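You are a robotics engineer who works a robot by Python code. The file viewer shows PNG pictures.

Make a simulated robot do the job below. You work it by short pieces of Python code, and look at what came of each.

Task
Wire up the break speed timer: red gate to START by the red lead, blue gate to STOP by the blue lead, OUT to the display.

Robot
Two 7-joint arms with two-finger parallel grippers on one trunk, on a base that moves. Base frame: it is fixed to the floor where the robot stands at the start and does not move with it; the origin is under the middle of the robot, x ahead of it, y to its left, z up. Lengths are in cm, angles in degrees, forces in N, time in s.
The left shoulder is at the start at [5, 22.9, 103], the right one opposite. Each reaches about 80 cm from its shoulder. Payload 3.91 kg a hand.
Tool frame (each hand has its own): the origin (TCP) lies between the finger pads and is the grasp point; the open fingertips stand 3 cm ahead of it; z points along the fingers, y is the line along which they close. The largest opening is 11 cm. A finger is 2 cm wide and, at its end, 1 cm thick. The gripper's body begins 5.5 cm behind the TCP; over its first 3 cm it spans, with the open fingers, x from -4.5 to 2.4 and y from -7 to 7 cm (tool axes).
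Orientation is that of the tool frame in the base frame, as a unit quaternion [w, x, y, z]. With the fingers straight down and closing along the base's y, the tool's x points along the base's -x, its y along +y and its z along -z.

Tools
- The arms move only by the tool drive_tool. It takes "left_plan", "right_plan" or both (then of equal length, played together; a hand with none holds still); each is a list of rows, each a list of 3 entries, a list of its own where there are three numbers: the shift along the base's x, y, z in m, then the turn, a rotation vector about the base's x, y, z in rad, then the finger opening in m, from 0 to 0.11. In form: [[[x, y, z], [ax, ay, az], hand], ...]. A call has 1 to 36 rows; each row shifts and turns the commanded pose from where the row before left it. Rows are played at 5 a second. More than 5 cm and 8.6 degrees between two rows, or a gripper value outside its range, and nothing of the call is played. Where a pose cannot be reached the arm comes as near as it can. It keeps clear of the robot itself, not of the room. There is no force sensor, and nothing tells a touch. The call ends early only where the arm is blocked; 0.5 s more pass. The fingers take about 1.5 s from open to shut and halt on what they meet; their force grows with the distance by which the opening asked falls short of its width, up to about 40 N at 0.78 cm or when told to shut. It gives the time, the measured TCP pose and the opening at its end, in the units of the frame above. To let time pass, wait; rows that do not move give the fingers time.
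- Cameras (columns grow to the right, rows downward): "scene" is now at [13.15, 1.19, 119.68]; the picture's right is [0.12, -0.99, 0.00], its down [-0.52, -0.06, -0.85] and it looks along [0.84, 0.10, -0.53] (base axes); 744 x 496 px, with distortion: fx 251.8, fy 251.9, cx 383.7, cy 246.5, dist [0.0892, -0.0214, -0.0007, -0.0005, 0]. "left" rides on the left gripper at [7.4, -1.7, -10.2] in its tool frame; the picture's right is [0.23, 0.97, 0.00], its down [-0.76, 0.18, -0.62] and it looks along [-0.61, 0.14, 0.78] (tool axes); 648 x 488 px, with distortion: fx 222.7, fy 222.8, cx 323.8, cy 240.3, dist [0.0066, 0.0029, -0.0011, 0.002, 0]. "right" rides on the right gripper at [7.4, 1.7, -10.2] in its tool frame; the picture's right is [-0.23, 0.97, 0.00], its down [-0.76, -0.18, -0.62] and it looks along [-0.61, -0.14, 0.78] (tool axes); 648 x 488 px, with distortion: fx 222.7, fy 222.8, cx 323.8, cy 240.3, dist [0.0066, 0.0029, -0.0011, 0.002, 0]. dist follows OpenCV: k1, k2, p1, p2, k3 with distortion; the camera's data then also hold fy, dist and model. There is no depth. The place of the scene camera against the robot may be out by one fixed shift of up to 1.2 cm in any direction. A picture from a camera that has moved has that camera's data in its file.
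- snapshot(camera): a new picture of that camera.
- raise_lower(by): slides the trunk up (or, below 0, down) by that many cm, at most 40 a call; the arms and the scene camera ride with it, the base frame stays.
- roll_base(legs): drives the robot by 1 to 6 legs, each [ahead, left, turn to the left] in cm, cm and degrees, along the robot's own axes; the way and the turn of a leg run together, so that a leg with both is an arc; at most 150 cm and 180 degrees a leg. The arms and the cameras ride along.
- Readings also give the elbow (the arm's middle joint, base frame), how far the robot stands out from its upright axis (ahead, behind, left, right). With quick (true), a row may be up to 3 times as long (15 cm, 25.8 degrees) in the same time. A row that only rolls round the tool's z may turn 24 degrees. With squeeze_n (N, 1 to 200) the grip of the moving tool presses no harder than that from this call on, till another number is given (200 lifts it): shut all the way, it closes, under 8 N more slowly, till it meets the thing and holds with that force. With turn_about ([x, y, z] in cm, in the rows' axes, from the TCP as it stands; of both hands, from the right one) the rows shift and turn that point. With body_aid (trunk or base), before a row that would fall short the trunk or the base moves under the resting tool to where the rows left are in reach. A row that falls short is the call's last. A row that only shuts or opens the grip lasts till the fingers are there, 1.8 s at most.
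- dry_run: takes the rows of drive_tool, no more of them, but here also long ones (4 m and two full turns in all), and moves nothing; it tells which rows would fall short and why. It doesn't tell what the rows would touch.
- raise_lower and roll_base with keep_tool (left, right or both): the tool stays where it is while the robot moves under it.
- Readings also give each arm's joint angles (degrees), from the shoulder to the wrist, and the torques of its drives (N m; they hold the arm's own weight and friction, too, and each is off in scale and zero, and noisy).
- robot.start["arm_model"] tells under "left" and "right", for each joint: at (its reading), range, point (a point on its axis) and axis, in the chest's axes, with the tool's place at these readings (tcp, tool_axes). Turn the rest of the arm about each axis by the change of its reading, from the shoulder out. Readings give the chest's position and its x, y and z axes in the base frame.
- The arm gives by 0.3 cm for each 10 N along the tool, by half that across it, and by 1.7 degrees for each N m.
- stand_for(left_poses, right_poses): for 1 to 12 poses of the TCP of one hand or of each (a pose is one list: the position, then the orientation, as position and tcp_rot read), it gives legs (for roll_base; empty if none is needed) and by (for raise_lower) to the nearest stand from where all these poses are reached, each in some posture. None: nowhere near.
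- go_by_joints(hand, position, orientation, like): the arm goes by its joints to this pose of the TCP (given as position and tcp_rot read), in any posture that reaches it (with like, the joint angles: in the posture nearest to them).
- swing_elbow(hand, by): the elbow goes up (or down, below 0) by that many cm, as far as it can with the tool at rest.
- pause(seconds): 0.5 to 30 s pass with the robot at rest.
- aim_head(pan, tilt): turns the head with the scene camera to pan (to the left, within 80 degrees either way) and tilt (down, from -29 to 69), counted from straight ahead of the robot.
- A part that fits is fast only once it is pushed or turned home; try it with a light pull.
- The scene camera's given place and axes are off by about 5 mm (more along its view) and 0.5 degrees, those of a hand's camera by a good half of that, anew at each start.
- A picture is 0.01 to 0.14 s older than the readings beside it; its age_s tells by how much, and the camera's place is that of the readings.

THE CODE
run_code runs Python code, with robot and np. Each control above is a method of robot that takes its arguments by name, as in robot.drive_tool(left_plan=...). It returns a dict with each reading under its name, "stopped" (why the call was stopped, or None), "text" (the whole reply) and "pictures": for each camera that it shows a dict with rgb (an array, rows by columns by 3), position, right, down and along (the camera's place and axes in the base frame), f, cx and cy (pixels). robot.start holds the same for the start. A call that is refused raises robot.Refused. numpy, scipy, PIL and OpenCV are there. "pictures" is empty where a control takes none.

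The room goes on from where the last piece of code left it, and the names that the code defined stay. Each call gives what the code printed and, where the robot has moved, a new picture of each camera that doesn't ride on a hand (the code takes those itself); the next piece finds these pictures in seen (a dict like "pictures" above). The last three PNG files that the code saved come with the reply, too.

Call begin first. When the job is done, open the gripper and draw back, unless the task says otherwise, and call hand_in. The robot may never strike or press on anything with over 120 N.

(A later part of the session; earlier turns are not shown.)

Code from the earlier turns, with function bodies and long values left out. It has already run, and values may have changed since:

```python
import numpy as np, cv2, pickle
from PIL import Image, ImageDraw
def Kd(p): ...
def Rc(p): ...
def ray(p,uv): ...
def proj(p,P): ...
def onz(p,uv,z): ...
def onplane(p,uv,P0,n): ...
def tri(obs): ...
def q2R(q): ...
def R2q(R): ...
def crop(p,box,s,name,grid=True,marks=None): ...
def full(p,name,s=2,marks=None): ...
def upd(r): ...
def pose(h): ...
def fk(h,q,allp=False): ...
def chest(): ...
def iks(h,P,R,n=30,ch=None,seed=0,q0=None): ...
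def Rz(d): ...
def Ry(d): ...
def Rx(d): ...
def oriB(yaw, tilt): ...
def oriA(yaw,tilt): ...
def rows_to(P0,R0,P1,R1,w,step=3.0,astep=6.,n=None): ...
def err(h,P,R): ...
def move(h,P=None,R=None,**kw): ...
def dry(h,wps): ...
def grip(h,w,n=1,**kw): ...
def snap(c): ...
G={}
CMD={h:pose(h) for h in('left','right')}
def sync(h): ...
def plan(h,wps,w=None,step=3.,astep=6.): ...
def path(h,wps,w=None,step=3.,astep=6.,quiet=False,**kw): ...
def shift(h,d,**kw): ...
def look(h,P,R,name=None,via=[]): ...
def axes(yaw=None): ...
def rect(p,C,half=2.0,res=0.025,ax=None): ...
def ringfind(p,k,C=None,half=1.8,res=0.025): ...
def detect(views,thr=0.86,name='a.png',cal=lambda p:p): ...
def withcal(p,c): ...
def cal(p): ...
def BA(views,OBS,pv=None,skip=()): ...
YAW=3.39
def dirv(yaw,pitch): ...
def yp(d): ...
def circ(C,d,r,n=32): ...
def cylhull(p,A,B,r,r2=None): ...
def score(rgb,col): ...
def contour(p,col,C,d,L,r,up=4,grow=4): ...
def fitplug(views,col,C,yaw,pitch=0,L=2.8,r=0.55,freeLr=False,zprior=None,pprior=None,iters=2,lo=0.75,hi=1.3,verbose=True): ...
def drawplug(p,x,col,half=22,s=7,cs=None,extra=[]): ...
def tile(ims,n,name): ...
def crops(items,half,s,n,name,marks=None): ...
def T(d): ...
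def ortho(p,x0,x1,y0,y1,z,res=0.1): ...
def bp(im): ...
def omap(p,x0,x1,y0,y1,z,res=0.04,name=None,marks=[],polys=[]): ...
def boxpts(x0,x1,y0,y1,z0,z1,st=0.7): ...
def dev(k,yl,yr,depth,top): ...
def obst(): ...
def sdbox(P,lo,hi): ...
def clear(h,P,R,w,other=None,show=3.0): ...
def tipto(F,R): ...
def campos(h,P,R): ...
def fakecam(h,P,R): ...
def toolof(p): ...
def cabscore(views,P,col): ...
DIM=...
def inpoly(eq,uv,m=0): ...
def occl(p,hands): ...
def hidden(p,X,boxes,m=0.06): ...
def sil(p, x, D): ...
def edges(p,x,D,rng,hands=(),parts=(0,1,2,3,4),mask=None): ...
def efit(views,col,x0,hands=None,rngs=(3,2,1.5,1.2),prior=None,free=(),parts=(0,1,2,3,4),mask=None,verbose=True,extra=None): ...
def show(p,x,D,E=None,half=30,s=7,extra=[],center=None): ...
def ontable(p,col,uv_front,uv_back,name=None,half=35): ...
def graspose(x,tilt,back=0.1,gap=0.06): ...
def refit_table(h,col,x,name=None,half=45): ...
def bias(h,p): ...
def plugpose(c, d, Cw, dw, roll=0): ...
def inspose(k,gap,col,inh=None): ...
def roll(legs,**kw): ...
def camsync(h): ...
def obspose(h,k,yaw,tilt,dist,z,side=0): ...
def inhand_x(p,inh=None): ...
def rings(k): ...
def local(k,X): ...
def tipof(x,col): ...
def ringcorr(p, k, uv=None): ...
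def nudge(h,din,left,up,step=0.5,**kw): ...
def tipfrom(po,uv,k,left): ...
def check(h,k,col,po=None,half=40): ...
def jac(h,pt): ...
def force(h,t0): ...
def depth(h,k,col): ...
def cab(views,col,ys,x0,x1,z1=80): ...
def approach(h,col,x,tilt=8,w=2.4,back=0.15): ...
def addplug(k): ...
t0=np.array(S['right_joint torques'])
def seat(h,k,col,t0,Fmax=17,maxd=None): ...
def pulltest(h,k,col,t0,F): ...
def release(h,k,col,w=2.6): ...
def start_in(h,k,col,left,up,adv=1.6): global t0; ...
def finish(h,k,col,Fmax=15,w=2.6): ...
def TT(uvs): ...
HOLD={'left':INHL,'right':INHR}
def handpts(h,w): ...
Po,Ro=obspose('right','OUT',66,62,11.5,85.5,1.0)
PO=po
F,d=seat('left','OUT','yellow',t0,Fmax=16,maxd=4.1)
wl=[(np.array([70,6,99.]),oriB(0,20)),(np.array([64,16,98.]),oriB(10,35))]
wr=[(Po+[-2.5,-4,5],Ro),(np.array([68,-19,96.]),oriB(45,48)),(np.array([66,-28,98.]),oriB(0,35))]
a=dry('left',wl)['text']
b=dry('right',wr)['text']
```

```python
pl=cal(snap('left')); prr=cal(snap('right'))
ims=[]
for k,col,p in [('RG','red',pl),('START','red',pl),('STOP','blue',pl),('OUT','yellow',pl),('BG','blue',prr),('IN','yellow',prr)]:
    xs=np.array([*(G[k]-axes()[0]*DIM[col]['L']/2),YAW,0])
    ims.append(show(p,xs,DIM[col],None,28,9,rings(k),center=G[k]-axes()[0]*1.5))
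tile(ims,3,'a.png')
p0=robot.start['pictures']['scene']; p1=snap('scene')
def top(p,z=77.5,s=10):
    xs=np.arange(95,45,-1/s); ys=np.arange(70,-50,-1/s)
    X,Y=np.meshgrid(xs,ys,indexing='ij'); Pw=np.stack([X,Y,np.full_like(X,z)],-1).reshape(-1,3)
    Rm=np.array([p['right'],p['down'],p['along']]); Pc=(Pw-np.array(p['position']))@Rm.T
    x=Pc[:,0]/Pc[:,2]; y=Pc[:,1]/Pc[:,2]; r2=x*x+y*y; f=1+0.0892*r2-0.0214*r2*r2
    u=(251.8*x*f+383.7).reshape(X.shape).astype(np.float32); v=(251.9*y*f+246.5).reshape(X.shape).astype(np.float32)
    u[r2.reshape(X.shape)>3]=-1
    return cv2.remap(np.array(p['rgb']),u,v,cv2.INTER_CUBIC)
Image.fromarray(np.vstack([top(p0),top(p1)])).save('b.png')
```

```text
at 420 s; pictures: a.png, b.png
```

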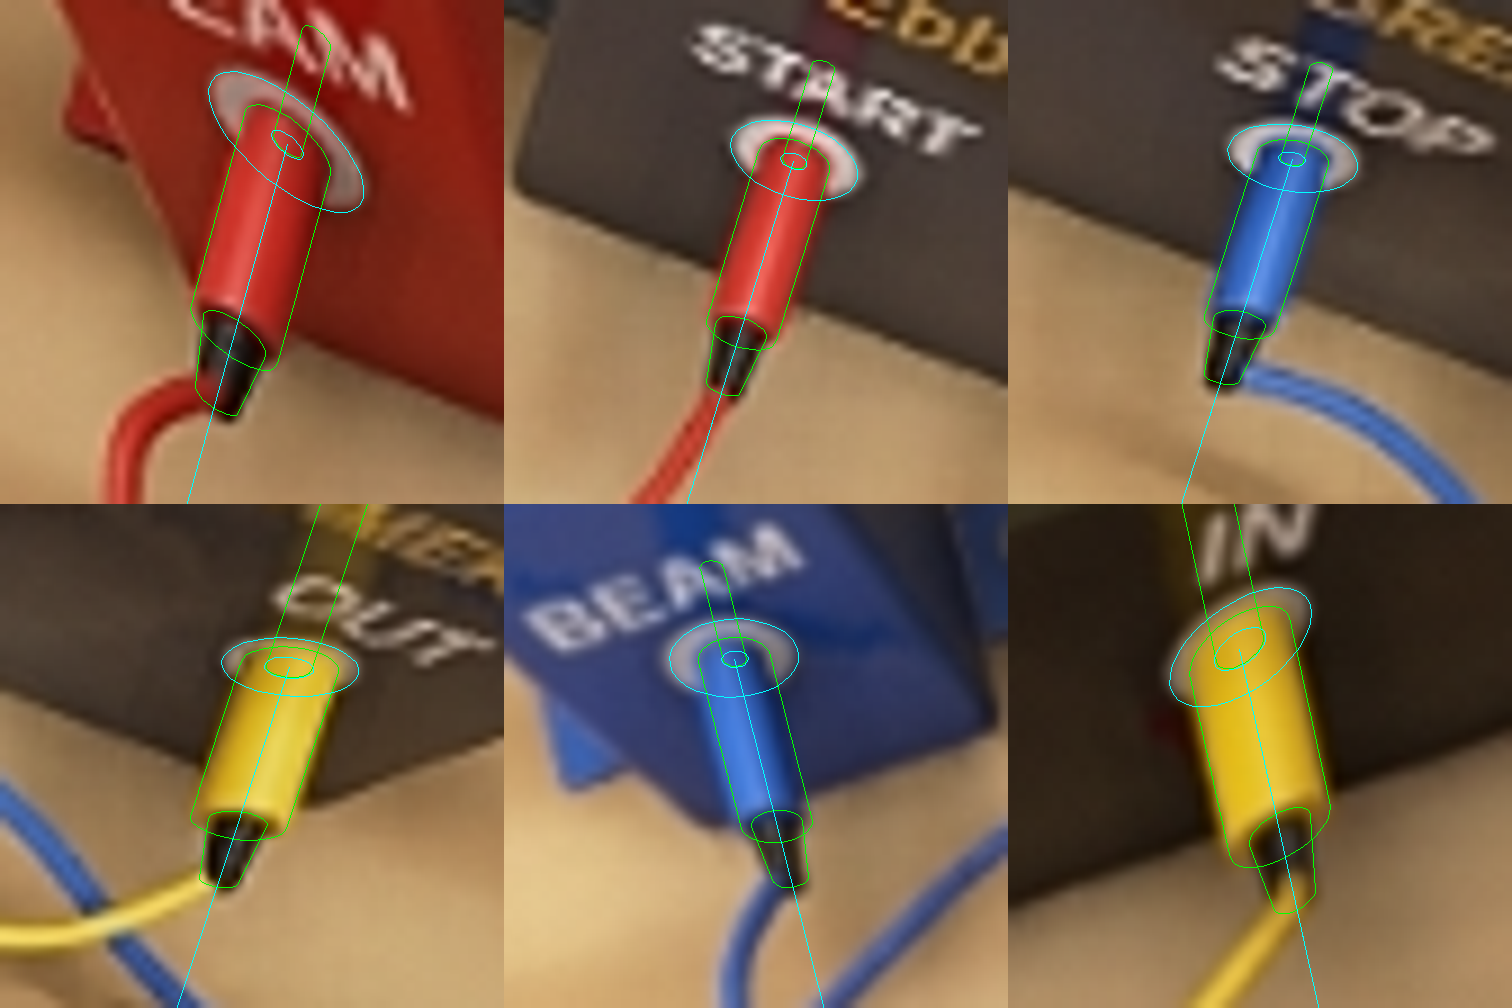

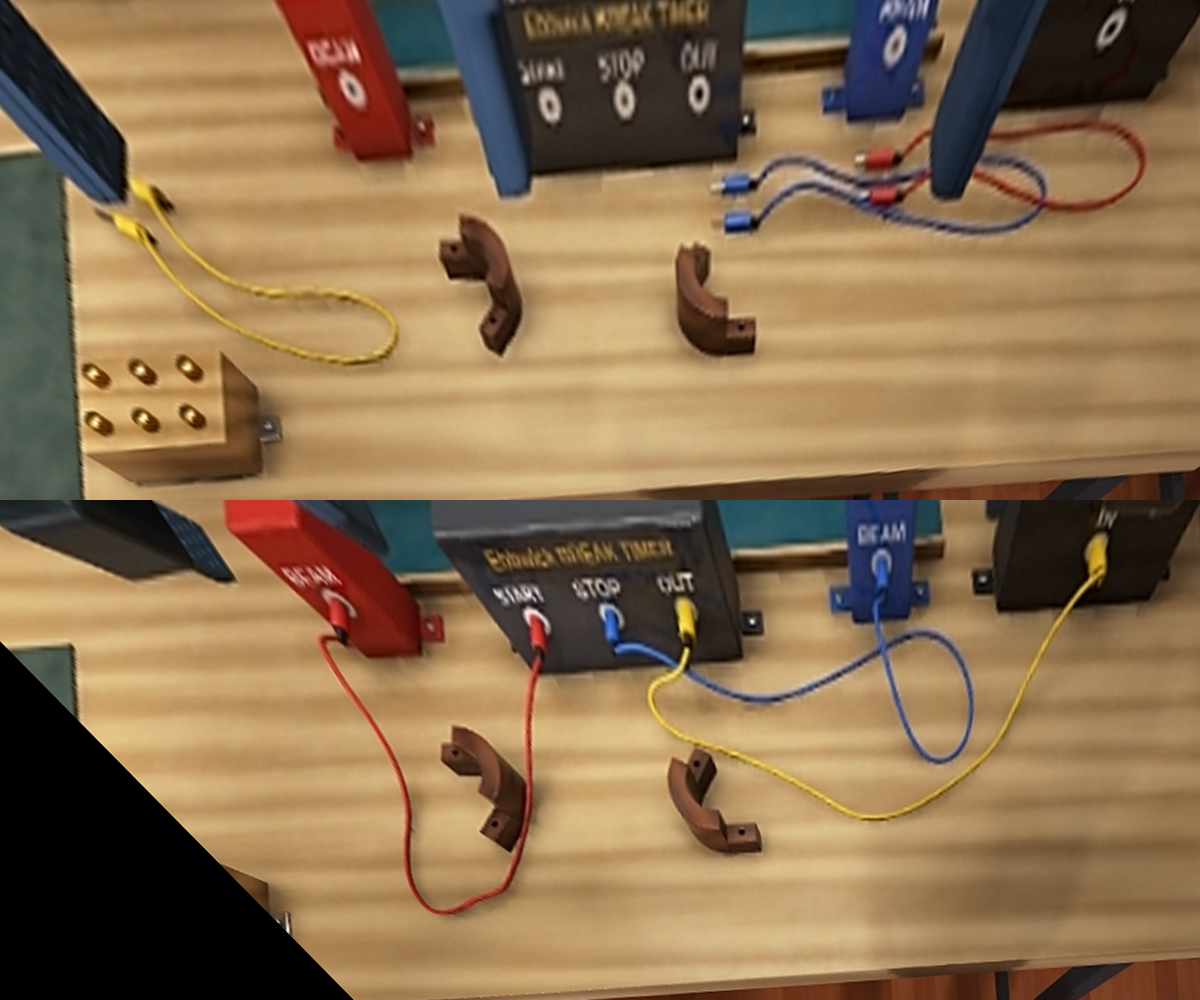

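Request:
hand_in()

```text
Handed in.
```

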